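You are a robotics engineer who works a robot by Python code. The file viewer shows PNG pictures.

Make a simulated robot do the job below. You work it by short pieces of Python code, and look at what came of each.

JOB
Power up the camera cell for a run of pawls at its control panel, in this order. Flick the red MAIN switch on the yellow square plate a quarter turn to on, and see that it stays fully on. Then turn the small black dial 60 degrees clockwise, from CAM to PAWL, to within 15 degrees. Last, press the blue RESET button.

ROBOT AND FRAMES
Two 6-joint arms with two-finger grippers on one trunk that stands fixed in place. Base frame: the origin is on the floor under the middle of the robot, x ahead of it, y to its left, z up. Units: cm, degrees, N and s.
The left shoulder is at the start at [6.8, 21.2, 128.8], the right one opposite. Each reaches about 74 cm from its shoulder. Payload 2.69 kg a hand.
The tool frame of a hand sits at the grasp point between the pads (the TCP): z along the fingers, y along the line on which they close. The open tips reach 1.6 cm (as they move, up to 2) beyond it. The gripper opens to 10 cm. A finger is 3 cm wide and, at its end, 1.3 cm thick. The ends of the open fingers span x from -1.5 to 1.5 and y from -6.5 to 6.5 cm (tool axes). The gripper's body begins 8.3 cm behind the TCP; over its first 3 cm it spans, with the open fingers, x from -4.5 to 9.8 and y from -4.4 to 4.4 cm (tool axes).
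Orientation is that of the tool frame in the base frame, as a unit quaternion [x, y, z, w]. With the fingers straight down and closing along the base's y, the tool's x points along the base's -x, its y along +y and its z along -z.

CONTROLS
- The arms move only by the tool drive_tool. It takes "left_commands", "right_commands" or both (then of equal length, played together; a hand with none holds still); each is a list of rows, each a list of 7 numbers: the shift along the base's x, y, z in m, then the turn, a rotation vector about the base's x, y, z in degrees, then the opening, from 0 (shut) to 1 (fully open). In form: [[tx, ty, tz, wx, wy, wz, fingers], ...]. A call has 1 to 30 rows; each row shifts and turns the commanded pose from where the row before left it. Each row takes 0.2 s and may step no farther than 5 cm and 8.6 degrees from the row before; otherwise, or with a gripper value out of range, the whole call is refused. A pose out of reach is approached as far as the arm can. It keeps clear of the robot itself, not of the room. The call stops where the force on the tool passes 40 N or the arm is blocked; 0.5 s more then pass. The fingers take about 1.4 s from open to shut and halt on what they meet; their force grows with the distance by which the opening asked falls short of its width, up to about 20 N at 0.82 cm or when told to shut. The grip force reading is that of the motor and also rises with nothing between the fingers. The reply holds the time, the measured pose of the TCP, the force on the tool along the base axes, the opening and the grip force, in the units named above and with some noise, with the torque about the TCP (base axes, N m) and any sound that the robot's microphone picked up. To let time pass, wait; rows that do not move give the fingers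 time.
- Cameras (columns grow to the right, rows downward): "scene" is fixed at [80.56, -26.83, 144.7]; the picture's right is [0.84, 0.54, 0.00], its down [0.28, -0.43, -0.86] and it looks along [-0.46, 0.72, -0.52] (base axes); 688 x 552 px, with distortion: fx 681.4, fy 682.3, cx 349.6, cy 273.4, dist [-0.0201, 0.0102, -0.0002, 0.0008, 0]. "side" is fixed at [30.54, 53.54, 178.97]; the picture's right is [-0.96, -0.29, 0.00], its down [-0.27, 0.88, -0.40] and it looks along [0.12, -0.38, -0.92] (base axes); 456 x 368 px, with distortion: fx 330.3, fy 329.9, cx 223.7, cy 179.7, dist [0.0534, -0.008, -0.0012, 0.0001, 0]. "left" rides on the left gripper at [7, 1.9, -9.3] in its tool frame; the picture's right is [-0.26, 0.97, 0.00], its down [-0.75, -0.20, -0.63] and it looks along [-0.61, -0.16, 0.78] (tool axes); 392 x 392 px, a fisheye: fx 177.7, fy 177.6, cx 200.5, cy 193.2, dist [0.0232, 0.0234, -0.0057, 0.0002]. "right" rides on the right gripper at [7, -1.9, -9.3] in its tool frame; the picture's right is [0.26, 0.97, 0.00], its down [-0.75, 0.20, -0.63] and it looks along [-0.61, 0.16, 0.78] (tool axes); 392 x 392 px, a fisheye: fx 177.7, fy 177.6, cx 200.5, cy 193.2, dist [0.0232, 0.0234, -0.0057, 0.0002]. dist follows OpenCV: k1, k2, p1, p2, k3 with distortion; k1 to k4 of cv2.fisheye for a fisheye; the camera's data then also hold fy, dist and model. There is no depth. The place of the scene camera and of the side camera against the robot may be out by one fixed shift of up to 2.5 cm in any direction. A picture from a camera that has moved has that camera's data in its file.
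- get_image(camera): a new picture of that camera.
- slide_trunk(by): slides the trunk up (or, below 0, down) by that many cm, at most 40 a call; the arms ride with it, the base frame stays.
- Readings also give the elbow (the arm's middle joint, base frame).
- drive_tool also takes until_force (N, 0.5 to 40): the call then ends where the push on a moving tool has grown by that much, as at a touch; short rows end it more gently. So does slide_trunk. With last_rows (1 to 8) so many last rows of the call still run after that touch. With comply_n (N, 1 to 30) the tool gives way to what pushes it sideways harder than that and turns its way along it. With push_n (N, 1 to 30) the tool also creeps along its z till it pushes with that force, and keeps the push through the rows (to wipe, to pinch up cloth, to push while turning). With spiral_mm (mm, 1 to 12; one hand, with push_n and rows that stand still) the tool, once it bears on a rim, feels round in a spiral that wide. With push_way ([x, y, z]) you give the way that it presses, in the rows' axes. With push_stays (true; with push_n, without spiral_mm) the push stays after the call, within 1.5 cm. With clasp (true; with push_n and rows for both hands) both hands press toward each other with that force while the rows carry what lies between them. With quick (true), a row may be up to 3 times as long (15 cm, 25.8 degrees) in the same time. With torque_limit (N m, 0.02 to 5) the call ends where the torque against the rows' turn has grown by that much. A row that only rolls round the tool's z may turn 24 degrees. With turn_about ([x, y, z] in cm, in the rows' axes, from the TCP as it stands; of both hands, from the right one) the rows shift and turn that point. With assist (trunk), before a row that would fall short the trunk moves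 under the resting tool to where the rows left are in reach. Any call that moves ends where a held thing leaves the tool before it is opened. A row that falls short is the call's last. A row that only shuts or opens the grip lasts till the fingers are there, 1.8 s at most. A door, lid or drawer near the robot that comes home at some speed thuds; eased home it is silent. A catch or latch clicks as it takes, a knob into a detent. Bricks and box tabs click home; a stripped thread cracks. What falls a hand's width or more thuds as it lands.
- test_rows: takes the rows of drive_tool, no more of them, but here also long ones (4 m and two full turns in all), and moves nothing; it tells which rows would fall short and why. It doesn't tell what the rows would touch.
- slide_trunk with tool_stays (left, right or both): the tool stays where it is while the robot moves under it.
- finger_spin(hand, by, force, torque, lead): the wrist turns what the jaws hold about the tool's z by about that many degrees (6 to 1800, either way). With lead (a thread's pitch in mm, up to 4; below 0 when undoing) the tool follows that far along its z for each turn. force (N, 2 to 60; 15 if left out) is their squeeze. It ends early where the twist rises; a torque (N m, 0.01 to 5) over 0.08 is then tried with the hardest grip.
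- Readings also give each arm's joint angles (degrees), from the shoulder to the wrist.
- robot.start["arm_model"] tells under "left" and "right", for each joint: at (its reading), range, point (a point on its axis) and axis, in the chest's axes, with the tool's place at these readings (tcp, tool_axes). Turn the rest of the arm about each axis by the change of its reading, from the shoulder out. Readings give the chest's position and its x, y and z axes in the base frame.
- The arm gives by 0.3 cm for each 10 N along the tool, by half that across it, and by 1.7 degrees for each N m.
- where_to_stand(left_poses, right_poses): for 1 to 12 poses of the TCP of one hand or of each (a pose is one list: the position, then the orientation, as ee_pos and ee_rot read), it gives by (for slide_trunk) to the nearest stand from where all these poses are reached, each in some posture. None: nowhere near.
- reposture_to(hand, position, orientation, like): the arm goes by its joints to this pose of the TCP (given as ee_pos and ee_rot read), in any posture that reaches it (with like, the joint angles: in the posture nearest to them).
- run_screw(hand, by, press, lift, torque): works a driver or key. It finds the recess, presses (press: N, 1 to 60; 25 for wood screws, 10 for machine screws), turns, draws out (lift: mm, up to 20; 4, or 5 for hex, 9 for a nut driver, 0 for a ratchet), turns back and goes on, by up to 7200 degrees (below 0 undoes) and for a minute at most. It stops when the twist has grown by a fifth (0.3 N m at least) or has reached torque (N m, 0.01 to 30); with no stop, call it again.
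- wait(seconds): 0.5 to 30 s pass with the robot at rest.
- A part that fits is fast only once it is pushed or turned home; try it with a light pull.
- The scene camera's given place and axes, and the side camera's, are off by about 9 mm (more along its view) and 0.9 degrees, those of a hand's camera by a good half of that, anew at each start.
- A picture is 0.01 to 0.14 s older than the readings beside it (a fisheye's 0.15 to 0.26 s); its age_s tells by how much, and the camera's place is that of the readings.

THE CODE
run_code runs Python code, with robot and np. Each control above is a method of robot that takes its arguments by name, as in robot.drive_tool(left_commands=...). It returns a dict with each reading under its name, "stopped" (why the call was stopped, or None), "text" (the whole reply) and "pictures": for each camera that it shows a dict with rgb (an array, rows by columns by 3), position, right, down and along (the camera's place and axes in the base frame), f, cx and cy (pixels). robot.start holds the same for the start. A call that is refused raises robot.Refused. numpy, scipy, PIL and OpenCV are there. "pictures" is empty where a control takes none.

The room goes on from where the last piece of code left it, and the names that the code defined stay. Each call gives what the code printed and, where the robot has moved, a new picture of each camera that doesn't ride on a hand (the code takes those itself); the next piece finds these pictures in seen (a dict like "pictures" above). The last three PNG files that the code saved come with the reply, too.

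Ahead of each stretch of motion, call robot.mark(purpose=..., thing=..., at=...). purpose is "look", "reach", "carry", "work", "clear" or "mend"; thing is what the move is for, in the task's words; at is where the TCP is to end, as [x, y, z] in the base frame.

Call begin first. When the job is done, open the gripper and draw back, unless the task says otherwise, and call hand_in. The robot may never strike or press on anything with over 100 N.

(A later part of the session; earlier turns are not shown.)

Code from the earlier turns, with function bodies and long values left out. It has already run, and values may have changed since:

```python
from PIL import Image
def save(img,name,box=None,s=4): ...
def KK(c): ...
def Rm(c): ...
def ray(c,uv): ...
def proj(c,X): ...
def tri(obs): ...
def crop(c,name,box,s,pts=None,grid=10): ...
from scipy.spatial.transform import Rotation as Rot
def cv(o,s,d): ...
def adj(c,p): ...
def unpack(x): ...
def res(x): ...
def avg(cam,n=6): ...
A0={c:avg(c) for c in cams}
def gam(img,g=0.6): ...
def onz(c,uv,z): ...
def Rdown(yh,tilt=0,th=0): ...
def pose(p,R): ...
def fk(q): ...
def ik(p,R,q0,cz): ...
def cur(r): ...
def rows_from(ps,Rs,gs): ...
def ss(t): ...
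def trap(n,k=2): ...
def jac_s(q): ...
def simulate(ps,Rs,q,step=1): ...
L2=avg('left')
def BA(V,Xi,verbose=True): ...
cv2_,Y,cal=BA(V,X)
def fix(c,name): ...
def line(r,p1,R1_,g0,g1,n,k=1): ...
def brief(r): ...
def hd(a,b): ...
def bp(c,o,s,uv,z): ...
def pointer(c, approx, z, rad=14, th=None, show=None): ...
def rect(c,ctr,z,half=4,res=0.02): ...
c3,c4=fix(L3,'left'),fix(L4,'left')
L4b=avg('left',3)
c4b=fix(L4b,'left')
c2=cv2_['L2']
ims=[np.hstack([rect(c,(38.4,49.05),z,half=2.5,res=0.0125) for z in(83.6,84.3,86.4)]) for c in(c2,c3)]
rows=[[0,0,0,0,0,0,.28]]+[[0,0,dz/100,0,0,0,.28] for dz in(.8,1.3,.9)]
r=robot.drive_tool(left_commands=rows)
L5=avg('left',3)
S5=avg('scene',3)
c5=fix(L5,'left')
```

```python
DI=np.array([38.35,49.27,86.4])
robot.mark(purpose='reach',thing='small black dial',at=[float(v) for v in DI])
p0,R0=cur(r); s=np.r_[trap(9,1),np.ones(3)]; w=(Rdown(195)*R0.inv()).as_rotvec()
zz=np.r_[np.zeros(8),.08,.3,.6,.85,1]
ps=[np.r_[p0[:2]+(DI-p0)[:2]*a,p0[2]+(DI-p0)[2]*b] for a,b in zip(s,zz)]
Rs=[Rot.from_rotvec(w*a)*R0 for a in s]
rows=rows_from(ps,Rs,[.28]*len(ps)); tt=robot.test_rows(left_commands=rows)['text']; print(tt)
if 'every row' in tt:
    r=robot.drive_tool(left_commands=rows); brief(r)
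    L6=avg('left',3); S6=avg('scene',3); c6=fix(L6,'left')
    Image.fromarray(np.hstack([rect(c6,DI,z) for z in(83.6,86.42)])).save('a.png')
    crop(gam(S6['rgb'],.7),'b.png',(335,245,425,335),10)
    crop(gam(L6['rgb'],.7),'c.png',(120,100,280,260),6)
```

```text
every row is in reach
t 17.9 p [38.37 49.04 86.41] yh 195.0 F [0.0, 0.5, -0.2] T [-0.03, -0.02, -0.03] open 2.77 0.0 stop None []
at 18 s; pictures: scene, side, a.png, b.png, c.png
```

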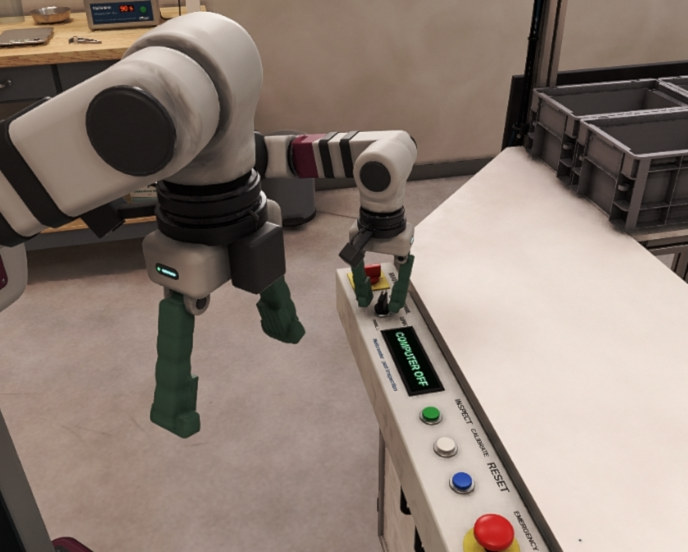

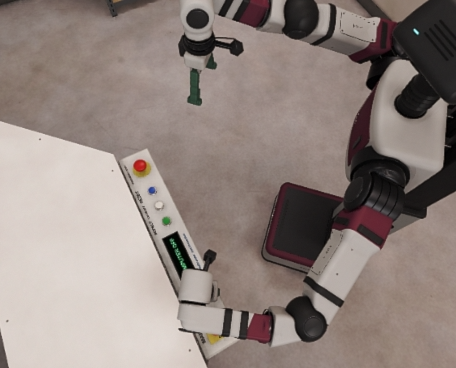

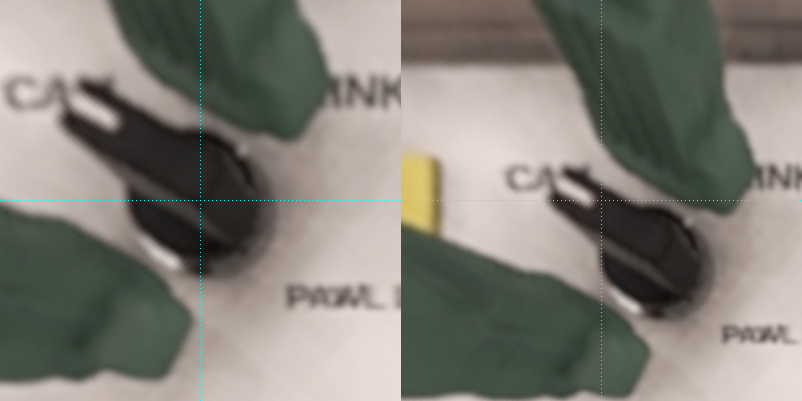

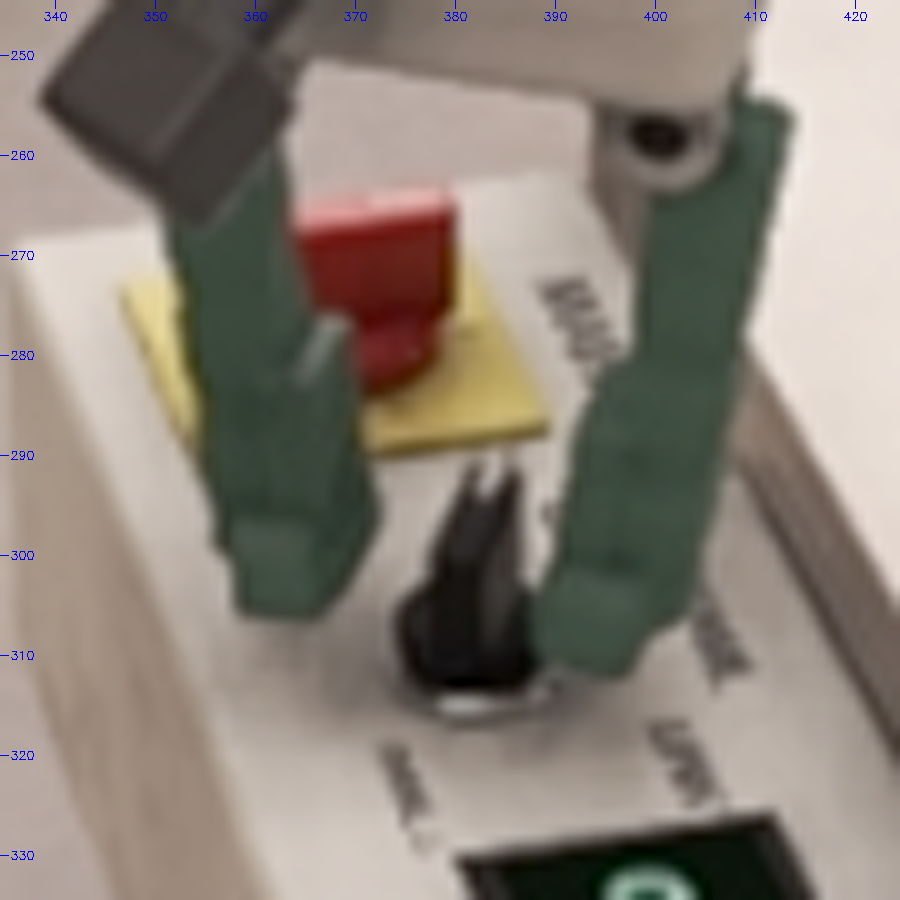

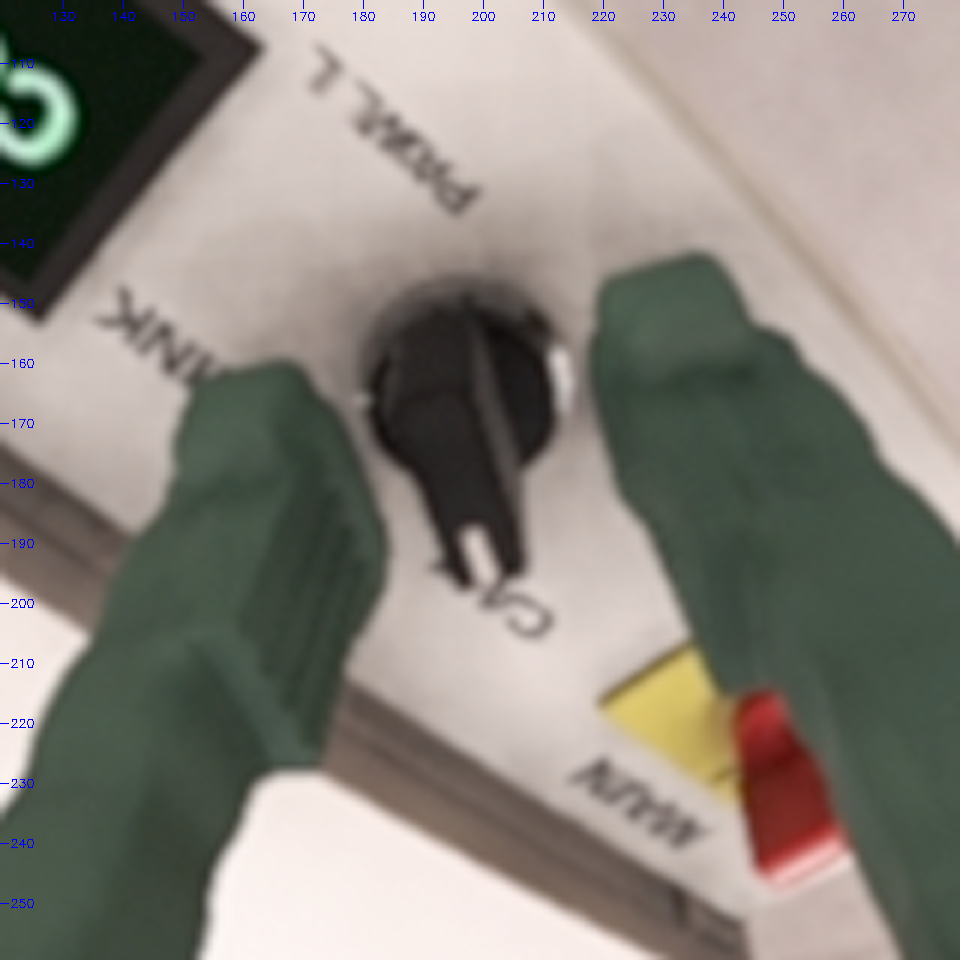

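```python
r=robot.drive_tool(left_commands=[[0,0.002,0,0,0,0,.16],[0,0,0,0,0,0,0]]); brief(r)
if 0.5<r['left_opening']<1.2 and np.linalg.norm(r['left_contact_force'])<10:
    L7=avg('left',3)
    robot.mark(purpose='work',thing='small black dial',at=[float(v) for v in DI])
    d=np.diff(trap(7,1))*-60
    r=robot.drive_tool(left_commands=[[0,0,0,0,0,float(a),0] for a in d]+[[0,0,0,0,0,0,0]],torque_limit=0.6); print(r['text']); brief(r)
L8=avg('left',3); S8=avg('scene',3); c8=fix(L8,'left')
Image.fromarray(np.hstack([rect(c8,DI,z) for z in(83.4,86.42)])).save('a.png')
crop(gam(S8['rgb'],.7),'b.png',(335,245,460,400),6)
crop(gam(L8['rgb'],.6),'c.png',(120,100,280,260),6)
```

```text
t 18.8 p [38.36 49.47 86.22] yh 195.1 F [4.7, 2.7, 0.7] T [-0.06, 0.01, -0.01] open 1.02 19.6 stop None []
time_s: 20.6
left_ee_pos: [38.7, 49.2, 86.2]
left_ee_rot: [-0.384, 0.923, -0.001, 0.003]
left_contact_force: [6.3, 1.5, 1.3]
left_wrist_torque: [0.03, 0.06, 0.03]
left_opening: 1.02
left_grip_force: 19.5
left_joint angles: [15.9, 71.1, 0.0, 73.9, -111.6, 99.2, -145.4]
left_elbow: [14.74, 48.23, 104.25]
right_ee_pos: [52.79, 2.14, 112.09]
right_ee_rot: [-0.001, 1.0, 0.0, 0.0]
right_contact_force: [0.1, 0.1, 0.1]
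right_wrist_torque: [0.01, 0.0, -0.01]
right_opening: 9.96
right_grip_force: 0.0
right_joint angles: [112.3, 4.9, 0.0, 8.6, -156.3, 114.8, -157.4]
right_elbow: [33.8, -10.73, 124.99]
left joints allow a turn about the tool's z of: [20.0, -310.0]
trunk travel left (down, up): [-67.5, 26.5]
chest position: [0.22, 0.07, 111.76]
chest axes: [[1.0, -0.0003, -0.0015], [0.0003, 1.0, -0.0005], [0.0015, 0.0005, 1.0]]
heard: click
t 20.6 p [38.7 49.2 86.2] yh 135.2 F [6.3, 1.5, 1.3] T [0.03, 0.06, 0.03] open 1.02 19.5 stop None ['heard: click']
at 21 s; pictures: scene, side, a.png, b.png, c.png
```

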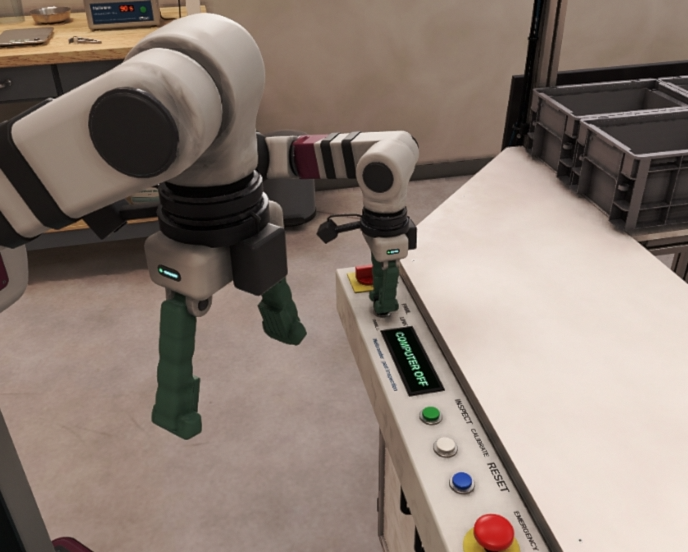

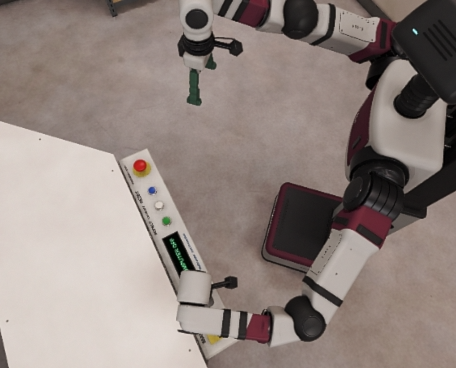

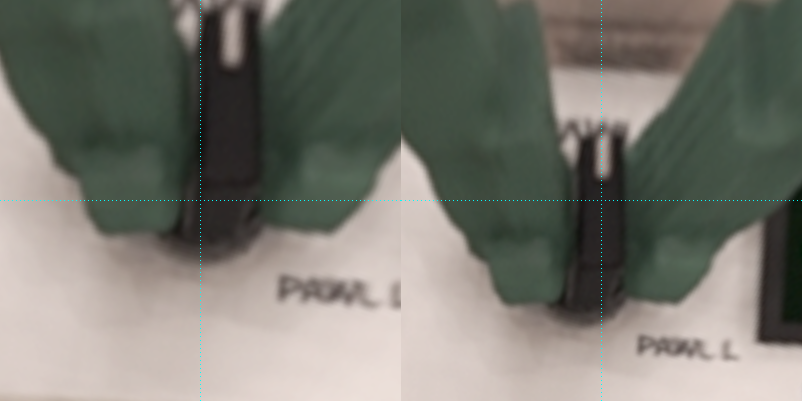

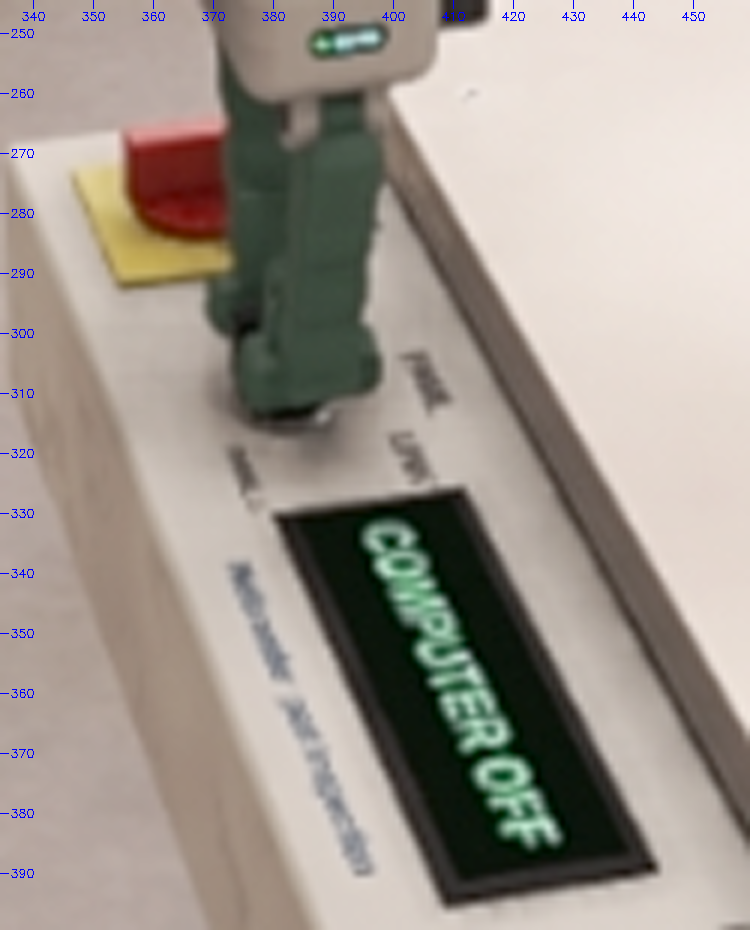

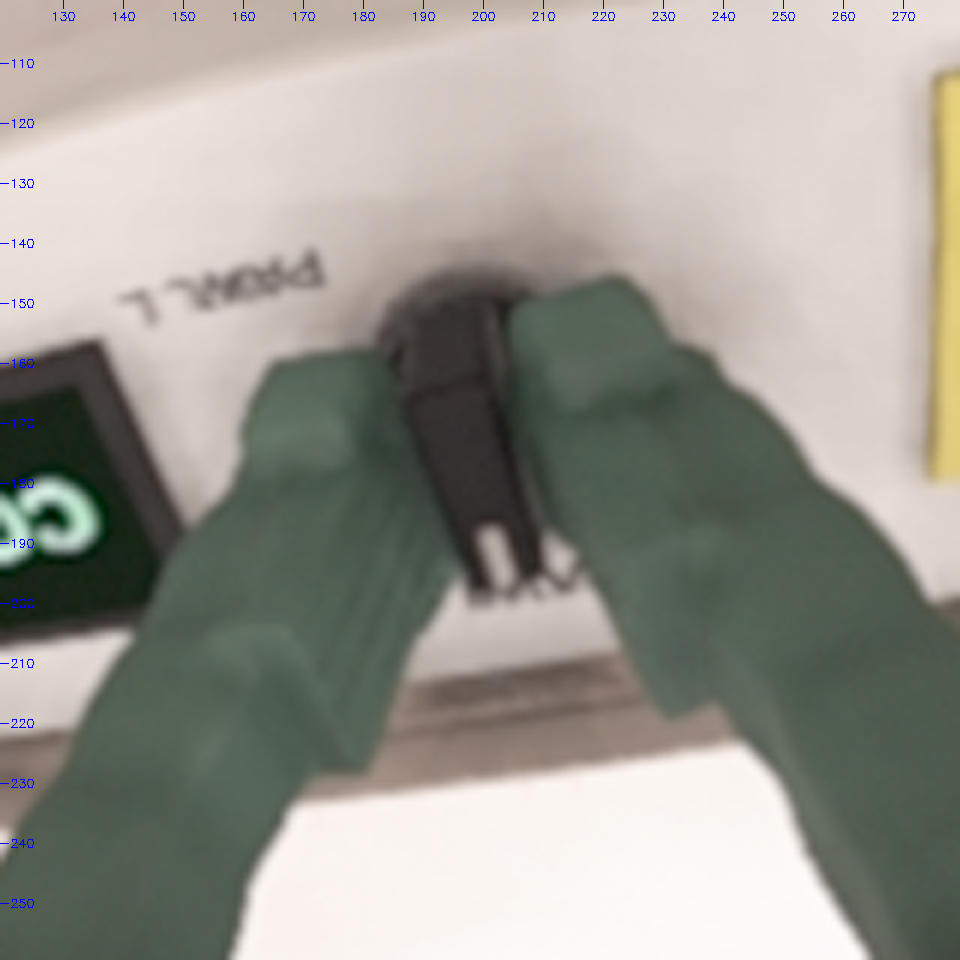

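```python
robot.mark(purpose='clear',thing='small black dial',at=[38.4,49.2,89.4])
rows=[[0,0,0,0,0,0,.26]]+[[0,0,dz/100,0,0,0,.26] for dz in(.8,1.4,1.0)]
r=robot.drive_tool(left_commands=rows); brief(r)
L9=avg('left',3); S9=avg('scene',3); c9=fix(L9,'left')
Image.fromarray(np.hstack([rect(c9,DI,z,half=5,res=.02) for z in(83.4,86.42)])).save('a.png')
crop(gam(S9['rgb'],.7),'b.png',(335,245,460,400),6)
BT=np.array([62.68,24.88,83.85])
RB=Rdown(135,18,0); corner=np.array([1.15,1.0,1.45])
print('corner offset',RB.apply(corner))
HB=BT+[0,0,2.0]-RB.apply(corner); print(HB)
p0,R0=cur(r); n=14; s=trap(n,3); w=(RB*R0.inv()).as_rotvec()
ps=[np.r_[p0[:2]+(HB-p0)[:2]*a,p0[2]+(HB-p0)[2]*ss((a-.3)/.7)] for a in s]
Rs=[Rot.from_rotvec(w*a)*R0 for a in s]; gs=.26*(1-ss((s-.1)/.5))
rowsB=rows_from(ps,Rs,gs)+[[0,0,0,0,0,0,0]]; print(np.abs(np.array(rowsB)).max(0))
print(robot.test_rows(left_commands=rowsB+[[0,0,-.028,0,0,0,0]])['text'])
simulate(ps+[HB-[0,0,2.6]],Rs+[RB],r['left_joint angles'],2)
```

```text
t 22.6 p [38.54 49.19 89.44] yh 135.2 F [-0.5, 0.3, -0.2] T [0.0, 0.02, 0.03] open 2.64 0.1 stop None []
corner offset [-0.99779716 -0.10606602 -1.84882417]
[63.67779716 24.98606602 87.69882417]
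[0.02285254 0.02200358 0.00336768 0.01096077 1.63072178 0.01818735
 0.26      ]
every row is in reach
0 [38.5 49.2 89.4] [  18.   74.    0.   75. -110.  103. -145.] 0.0 6.39
2 [40.3 47.5 89.4] [  22.   70.    0.   75. -113.  104. -142.] 0.0 6.81
4 [44.3 43.7 89.4] [  29.   62.    0.   76. -121.  107. -139.] 0.0 7.67
6 [48.8 39.3 89.3] [  36.   53.    0.   75. -130.  108. -136.] 0.0 8.42
8 [53.4 34.9 88.8] [  43.   44.    0.   71. -139.  107. -136.] 0.0 8.74
10 [58.  30.5 88.1] [  49.   36.    0.   64. -148.  101. -136.] 0.0 8.23
12 [62.  26.6 87.7] [  55.   29.    0.   55. -154.   94. -136.] 0.0 6.95
14 [63.7 25.  87.7] [  58.   27.    0.   49. -156.   90. -136.] 0.0 6.12
15 [63.7 25.  85.1] [  56.   26.    0.   47. -157.   86. -137.] 0.0 5.81
at 23 s; pictures: scene, side, a.png, b.png
```

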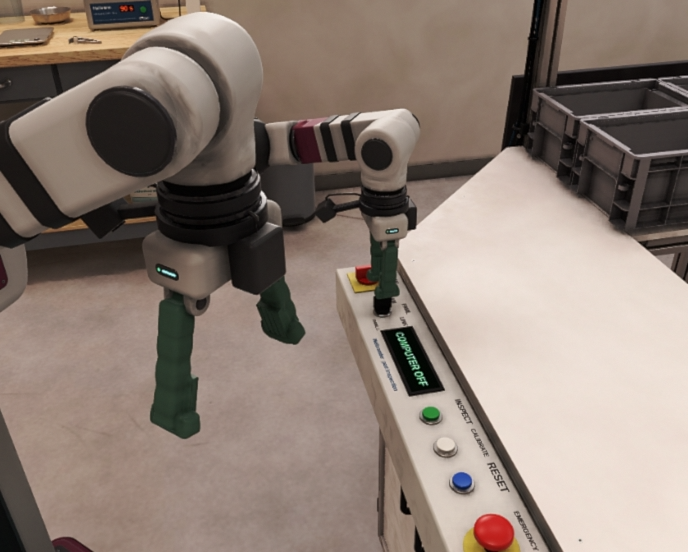

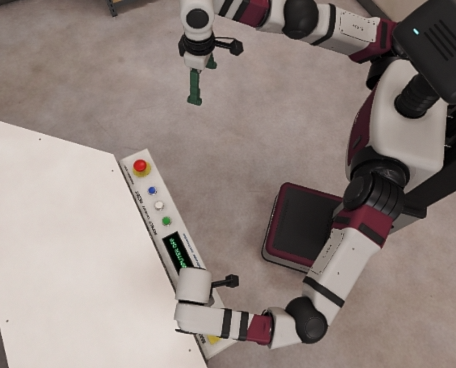

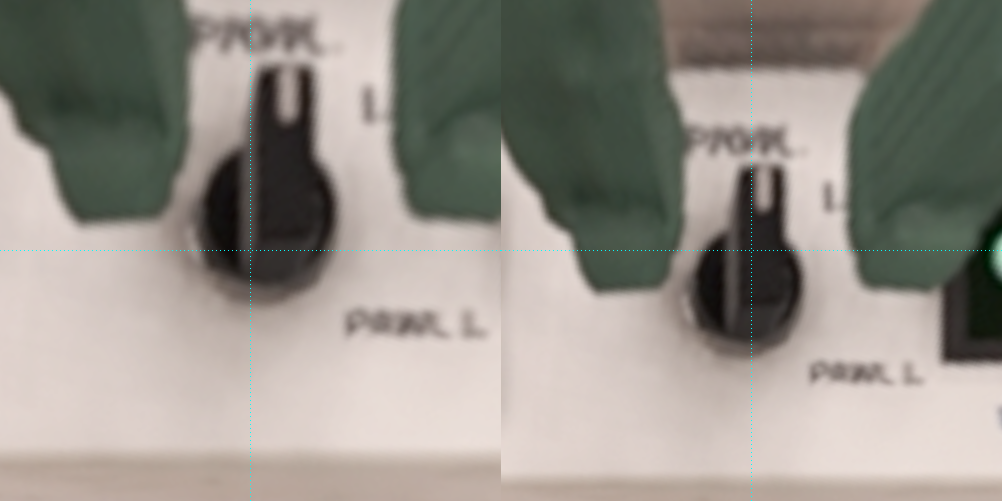

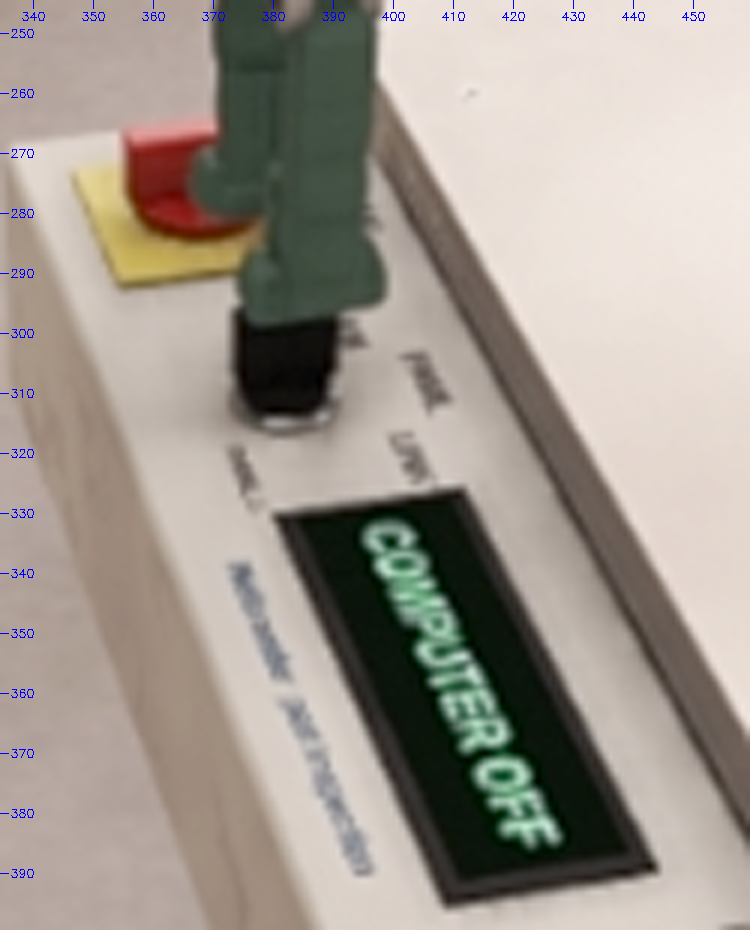

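```python
robot.mark(purpose='reach',thing='blue RESET button',at=[float(v) for v in HB])
r=robot.drive_tool(left_commands=rowsB); brief(r)
L10=avg('left',4); S10=avg('scene',4); R10=avg('right',4); D10=avg('side',4)
p,Rr=cur(r)
tips=np.array([p+Rr.apply([x,y,1.45]) for x in(-1.5,1.5) for y in(-1.3,1.3)]+[p+Rr.apply(corner),BT])
crop(gam(L10['rgb'],.7),'a.png',(110,70,300,230),6,pts=proj(fix(L10,'left'),tips))
crop(gam(S10['rgb'],.7),'b.png',(410,400,530,550),7,pts=proj(fix(S10,'scene'),tips))
crop(gam(R10['rgb'],.7),'c.png',(225,130,335,210),9,pts=proj(fix(R10,'right'),tips))
```

```text
t 25.7 p [63.61 24.96 87.68] yh 133.5 F [-0.5, 0.5, 0.6] T [0.04, 0.04, 0.02] open 0.0 18.4 stop None []
at 26 s; pictures: scene, side, a.png, b.png, c.png
```

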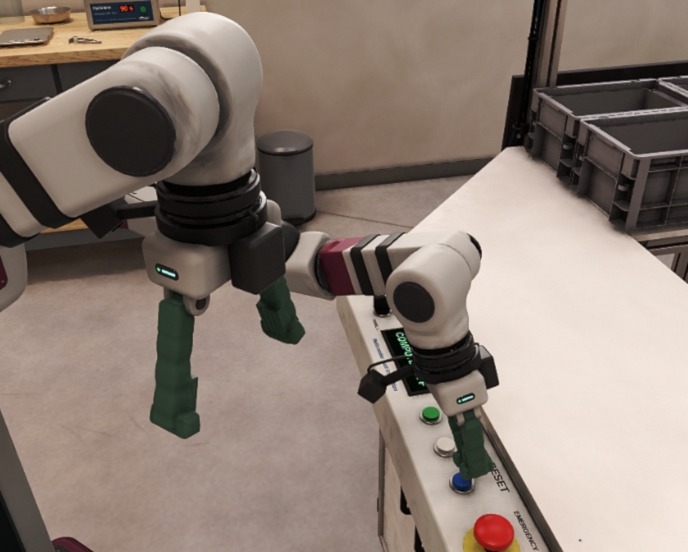

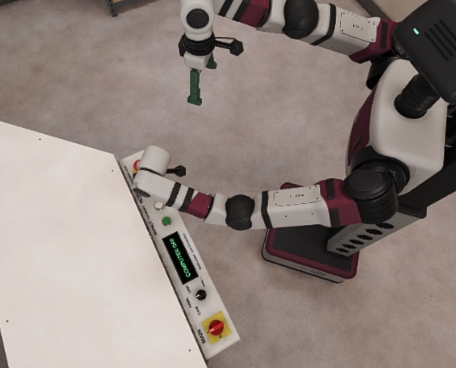

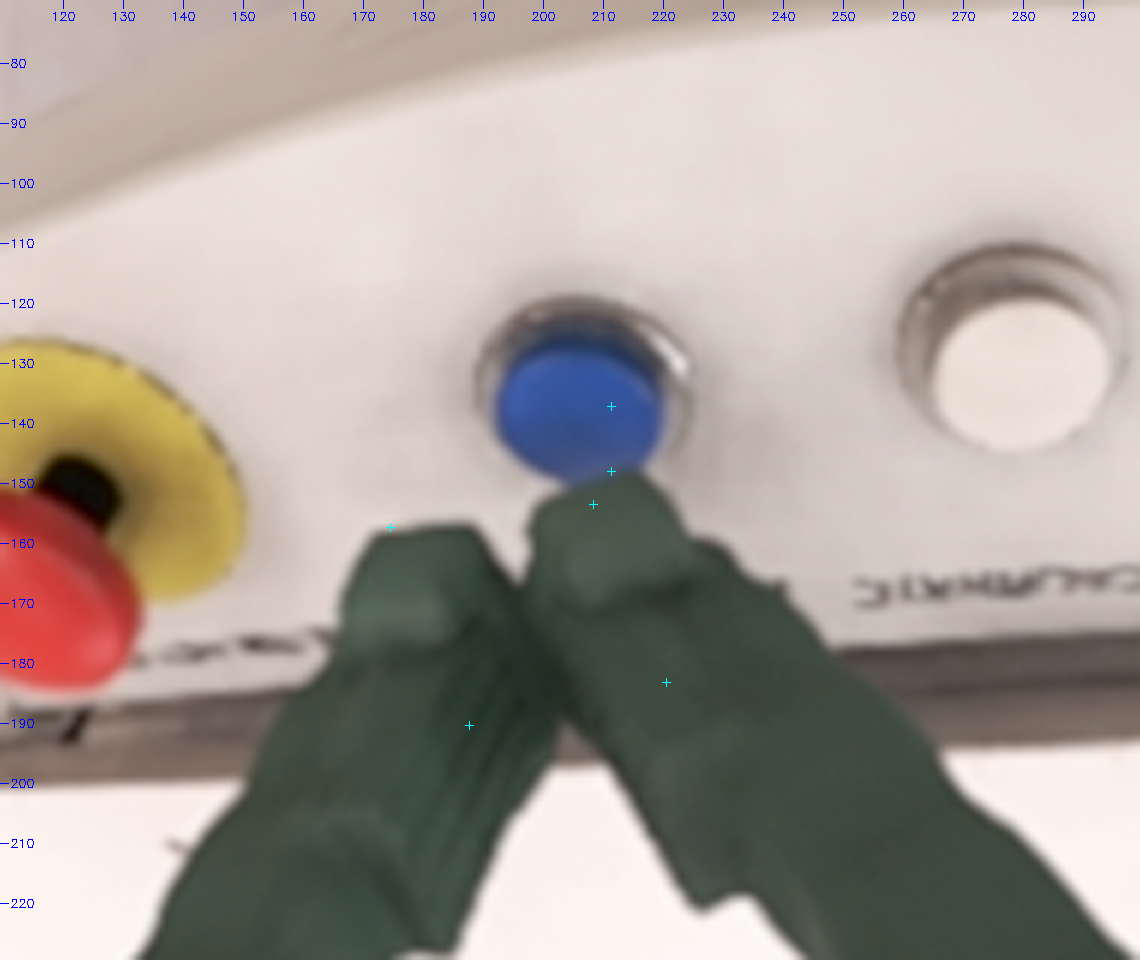

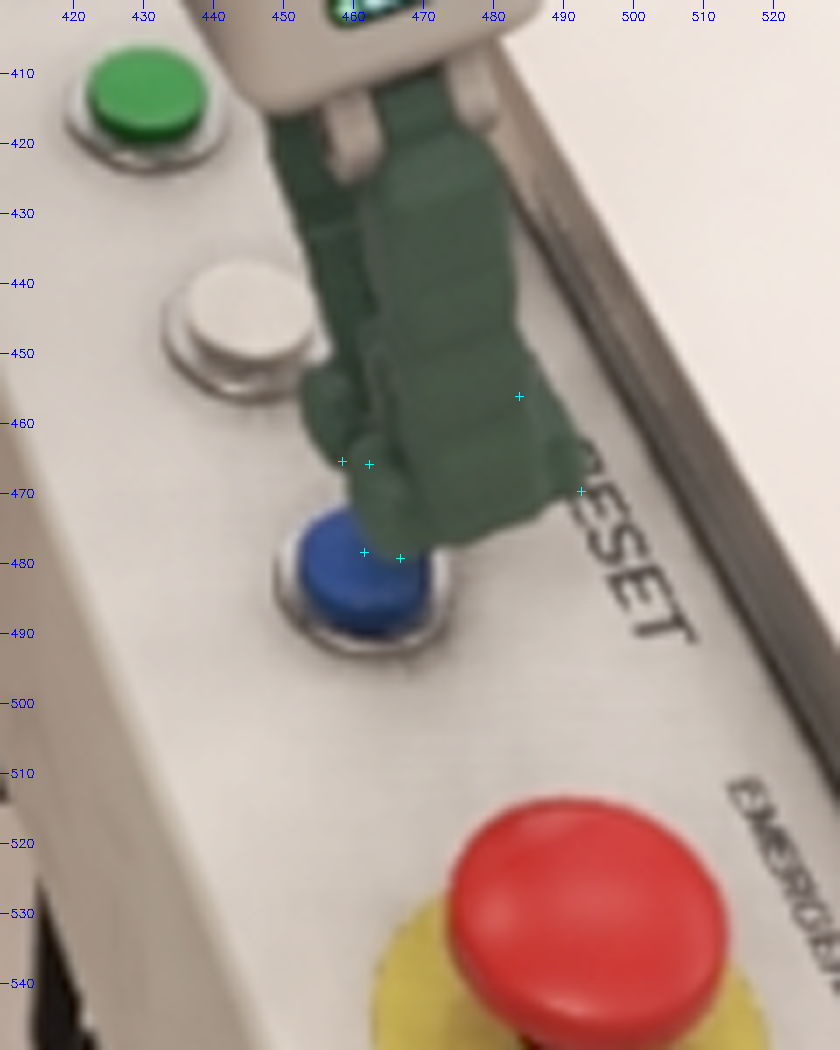

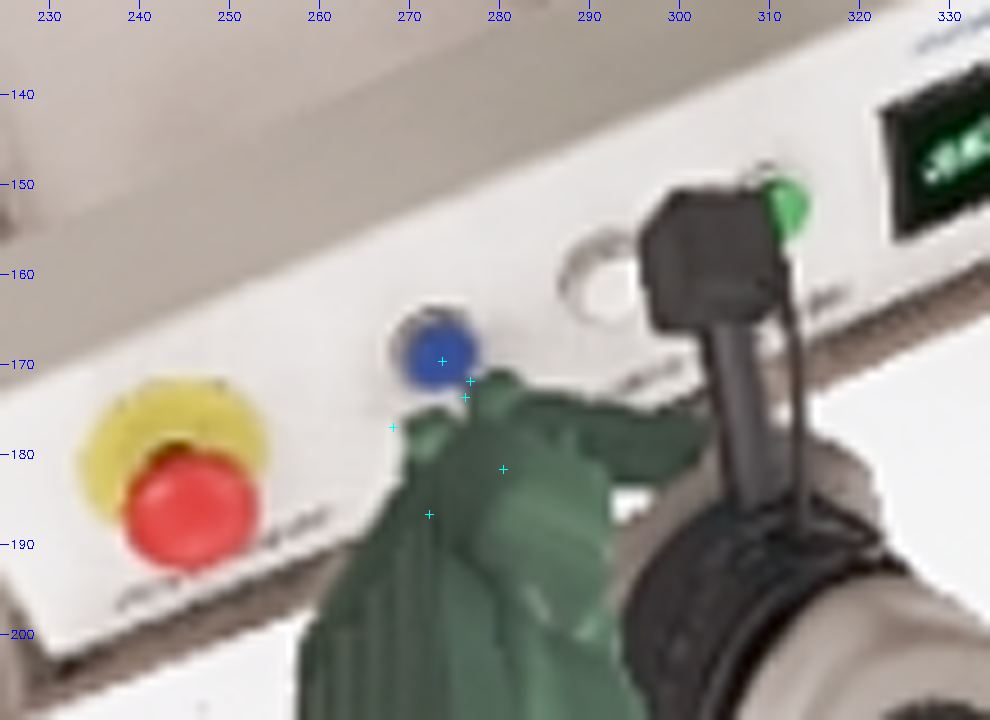

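```python
robot.mark(purpose='work',thing='blue RESET button',at=[63.7,24.95,85.3])
rows=[[0.0005,-0.0002,-.005,0,0,0,0],[0.0005,-0.0002,-.005,0,0,0,0],[0,0,-.004,0,0,0,0]]+[[0,0,-.002,0,0,0,0]]*9
r=robot.drive_tool(left_commands=rows,until_force=9); print(r['text']); brief(r)
L11=robot.get_image(camera='left')['pictures']['left']; S11=robot.get_image(camera='scene')['pictures']['scene']; D11=robot.get_image(camera='side')['pictures']['side']
crop(gam(L11['rgb'],.7),'a.png',(110,70,300,230),5)
crop(gam(S11['rgb'],.7),'b.png',(410,400,530,550),6)
crop(np.ascontiguousarray(D11['rgb']),'c.png',(140,200,250,360),6)
```

```text
time_s: 28.6
left_ee_pos: [63.62, 25.13, 85.47]
left_ee_rot: [-0.378, 0.912, -0.061, 0.144]
left_contact_force: [0.3, 0.5, 2.3]
left_wrist_torque: [0.0, -0.02, 0.0]
left_opening: 0.0
left_grip_force: 18.4
left_joint angles: [56.7, 25.9, 0.0, 47.2, -156.8, 87.3, -136.4]
left_elbow: [33.88, 29.1, 101.26]
right_ee_pos: [52.59, 2.05, 112.21]
right_ee_rot: [0.0, 1.0, 0.0, 0.0]
right_contact_force: [-0.6, 0.5, 0.4]
right_wrist_torque: [-0.03, -0.01, -0.01]
right_opening: 9.96
right_grip_force: 0.0
right_joint angles: [112.1, 5.0, 0.0, 8.8, -156.3, 115.0, -157.4]
right_elbow: [33.99, -10.37, 125.04]
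left joints allow a turn about the tool's z of: [30.0, -300.0]
trunk travel left (down, up): [-67.6, 26.4]
chest position: [-0.07, -0.01, 111.66]
chest axes: [[1.0, -0.0002, 0.0006], [0.0002, 1.0, 0.0002], [-0.0006, -0.0002, 1.0]]
heard: click
stopped in row 12 (left hand): the force on the tool changed by as much as was asked; the commanded pose now lies on the row's line, as far along as the tool got
t 28.6 p [63.62 25.13 85.47] yh 133.6 F [0.3, 0.5, 2.3] T [0.0, -0.02, 0.0] open 0.0 18.4 stop stopped in row 12 (left hand): the force on the tool changed by as much as was asked; the commanded pose now lies on the row's line, as far along as the tool got ['heard: click']
at 29 s; pictures: scene, side, a.png, b.png, c.png
```

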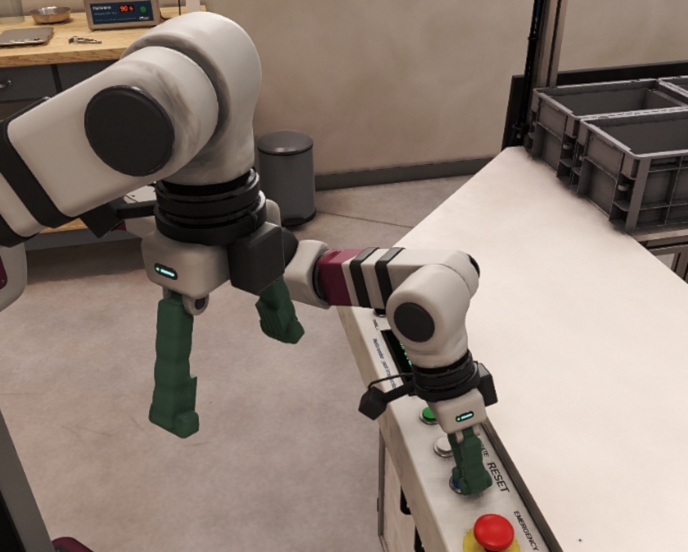

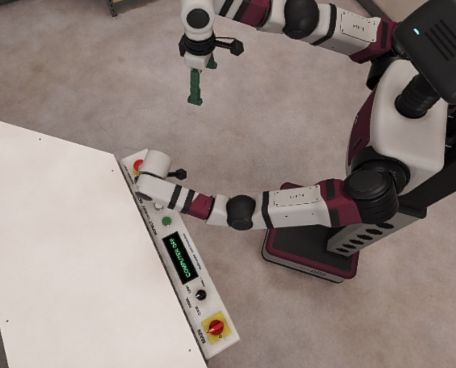

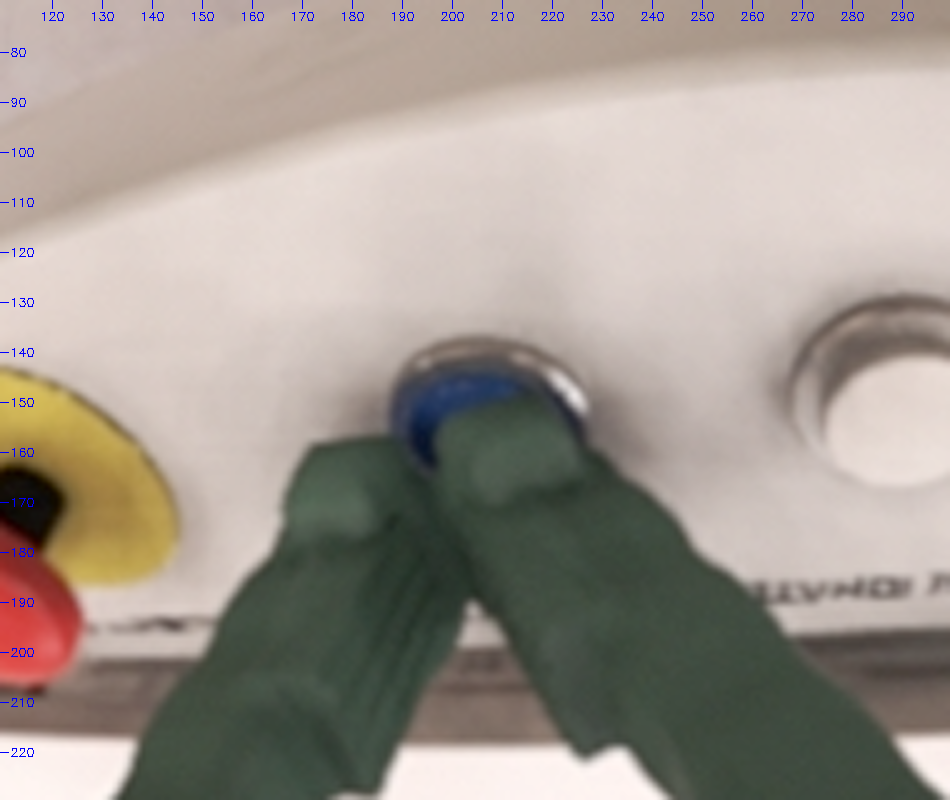

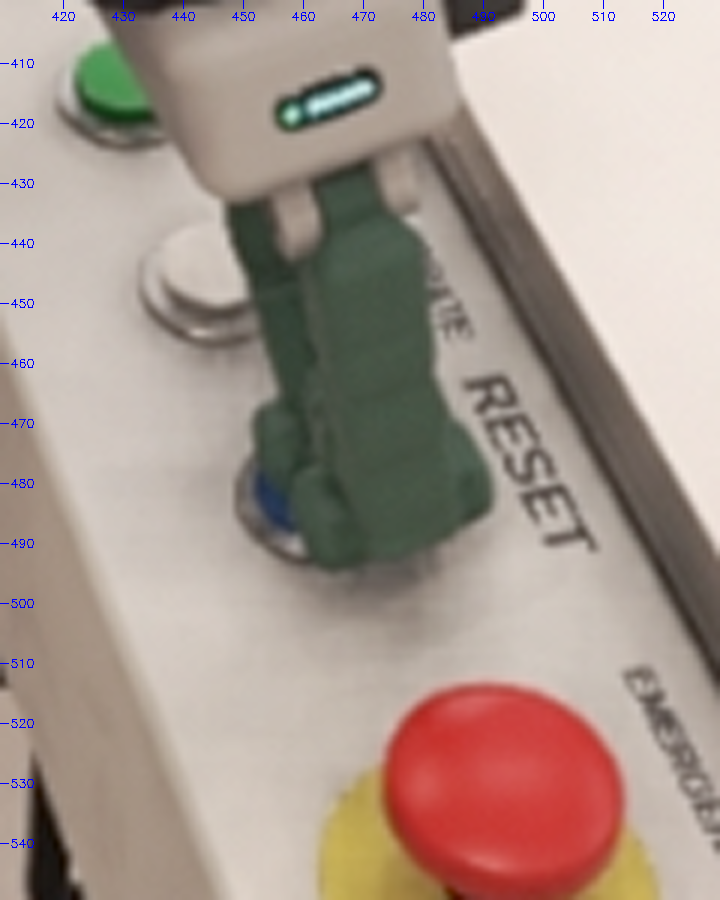

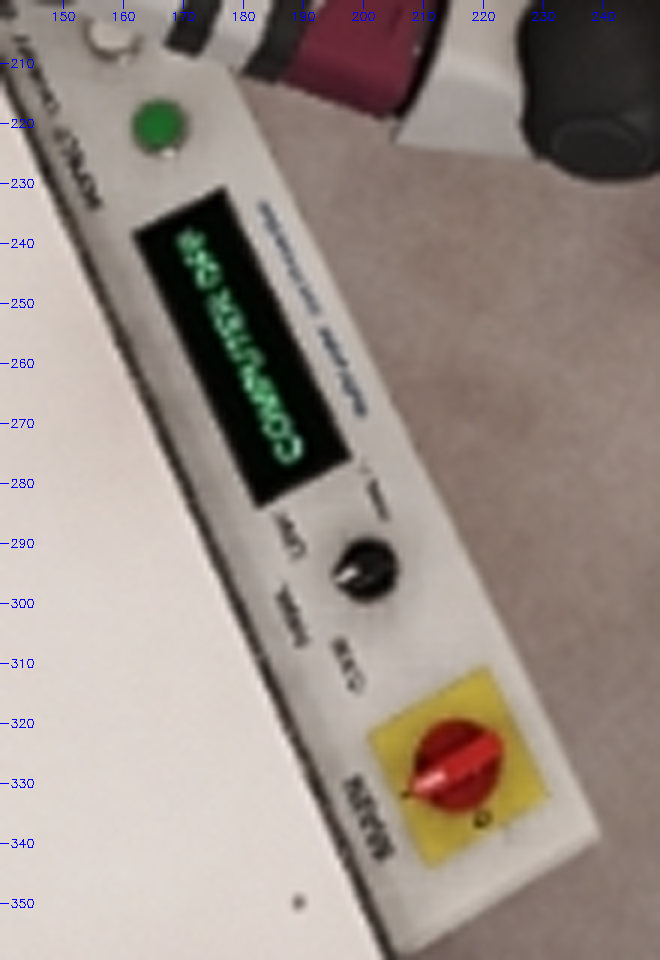

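```python
END=np.array([50.,26.,98.])
p0,R0=cur(r); n=10; s=trap(n,2); RE=Rdown(135,12,0); w=(RE*R0.inv()).as_rotvec()
ps=[np.r_[p0[:2]+(END-p0)[:2]*ss((a-.08)/.92),p0[2]+(END-p0)[2]*(1-(1-a)**1.5)] for a in s]
Rs=[Rot.from_rotvec(w*ss((a-.2)/.8))*R0 for a in s]; gs=np.clip((s-.25)/.55,0,1)
rowsE=rows_from(ps,Rs,gs)+[[0,0,0,0,0,0,1.]]*2
print(np.round(np.c_[ps,gs],2))
tt=robot.test_rows(left_commands=rowsE)['text']; print(tt)
if 'every row' in tt:
    robot.mark(purpose='clear',thing='blue RESET button',at=[float(v) for v in END])
    r=robot.drive_tool(left_commands=rowsE); print(r['text'])
    S12=avg('scene',4); D12=avg('side',4); L12=avg('left',4)
    crop(gam(S12['rgb'],.8),'a.png',(325,245,565,552),4)
    crop(gam(D12['rgb'],.8),'b.png',(110,140,250,360),5)
    cD=fix(D12,'side'); cD0=fix(A0['side'],'side')
    Image.fromarray(np.vstack([rect(c,(35.2,52.4),86.4,half=9,res=.02)[250:650] for c in(cD0,cD)])).save('c.png')
```

```text
[[63.62 25.13 85.47  0.  ]
 [63.62 25.13 86.24  0.  ]
 [63.53 25.14 87.74  0.  ]
 [62.4  25.21 89.86  0.  ]
 [60.32 25.34 91.81  0.23]
 [57.7  25.51 93.57  0.45]
 [54.94 25.68 95.12  0.68]
 [52.47 25.84 96.43  0.91]
 [50.69 25.96 97.45  1.  ]
 [50.08 25.99 97.89  1.  ]
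 [50.   26.   98.    1.  ]]
left hand would fall short: row 6, 7, 8, 9 (row 6: joint 5 at its end (1 is at the shoulder); short by 1.2 cm and 1.0 degrees; the last pose is in reach with the trunk moved by 15.0 cm; with assist the robot looks for a place from which the rows are in reach)
at 29 s; pictures: scene, side
```

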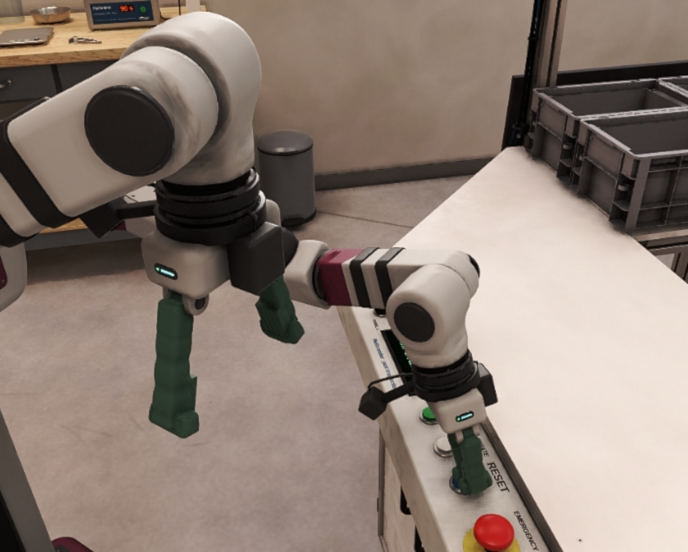

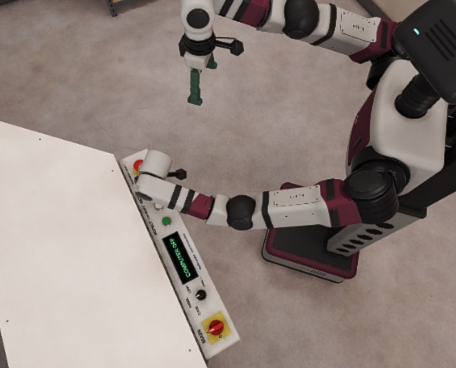

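```python
ok=None
for END,tl in(((52,27,98),26),((52,27,98),32),((55,27,98),30),((56,28,97),32)):
    END=np.array(END,float); RE=Rdown(135,tl,0); w=(RE*R0.inv()).as_rotvec()
    ps=[np.r_[p0[:2]+(END-p0)[:2]*ss((a-.08)/.92),p0[2]+(END-p0)[2]*(1-(1-a)**1.5)] for a in s]
    Rs=[Rot.from_rotvec(w*ss((a-.1)/.9))*R0 for a in s]
    rowsE=rows_from(ps,Rs,gs)+[[0,0,0,0,0,0,1.]]*2
    tt=robot.test_rows(left_commands=rowsE)['text']; print(END,tl,tt)
    if 'every row' in tt: ok=True; simulate(ps,Rs,r['left_joint angles'],2); break
if ok:
    robot.mark(purpose='clear',thing='blue RESET button',at=[float(v) for v in END])
    r=robot.drive_tool(left_commands=rowsE); print(r['text'])
    S12=avg('scene',4); D12=avg('side',4); L12=avg('left',4)
    crop(gam(L12['rgb'],.8),'a.png',(0,0,392,392),3,grid=0)
    crop(gam(D12['rgb'],.8),'b.png',(110,140,250,360),5)
    cD=fix(D12,'side'); cD0=fix(A0['side'],'side')
    Image.fromarray(np.vstack([rect(c,(35.2,52.4),86.4,half=9,res=.02)[200:650] for c in(cD0,cD)])).save('c.png')
```

```text
[52. 27. 98.] 26 every row is in reach
0 [63.6 25.1 85.5] [  56.   26.    0.   47. -157.   87. -137.] 0.0 5.9
2 [63.5 25.1 87.7] [  58.   27.    0.   49. -156.   91. -136.] 0.0 6.22
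4 [60.8 25.6 91.8] [  54.   31.    0.   66. -152.  101. -131.] 0.0 8.5
6 [56.2 26.3 95.1] [  48.   36.    0.   85. -145.  110. -124.] 0.0 10.26
8 [52.6 26.9 97.4] [  45.   42.    0.   97. -137.  113. -117.] 0.0 9.22
10 [52. 27. 98.] [  45.   43.    0.   99. -135.  114. -116.] 0.0 9.03
time_s: 31.1
left_ee_pos: [51.89, 27.01, 97.85]
left_ee_rot: [-0.374, 0.9, -0.083, 0.207]
left_contact_force: [0.1, 1.1, -0.4]
left_mean force: [0.16, 0.08, -0.26]
left_wrist_torque: [0.02, 0.01, 0.0]
left_opening: 9.91
left_grip_force: 0.0
left_joint angles: [45.5, 43.1, 0.0, 99.2, -135.5, 114.7, -115.5]
left_elbow: [28.64, 37.9, 100.53]
right_ee_pos: [52.74, 2.13, 112.16]
right_ee_rot: [0.0, 1.0, 0.0, 0.0]
right_contact_force: [0.0, -0.5, -0.2]
right_mean force: [-0.21, 0.28, 0.29]
right_wrist_torque: [0.01, 0.02, -0.02]
right_opening: 9.96
right_grip_force: 0.0
right_joint angles: [112.2, 5.0, 0.0, 8.8, -156.3, 114.9, -157.4]
right_elbow: [33.76, -10.68, 125.16]
left joints allow a turn about the tool's z of: [50.0, -280.0]
trunk travel left (down, up): [-67.6, 26.4]
chest position: [0.06, 0.03, 111.75]
chest axes: [[1.0, 0.0, -0.0001], [0.0, 1.0, -0.0002], [0.0001, 0.0002, 1.0]]
at 31 s; pictures: scene, side, a.png, b.png, c.png
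```

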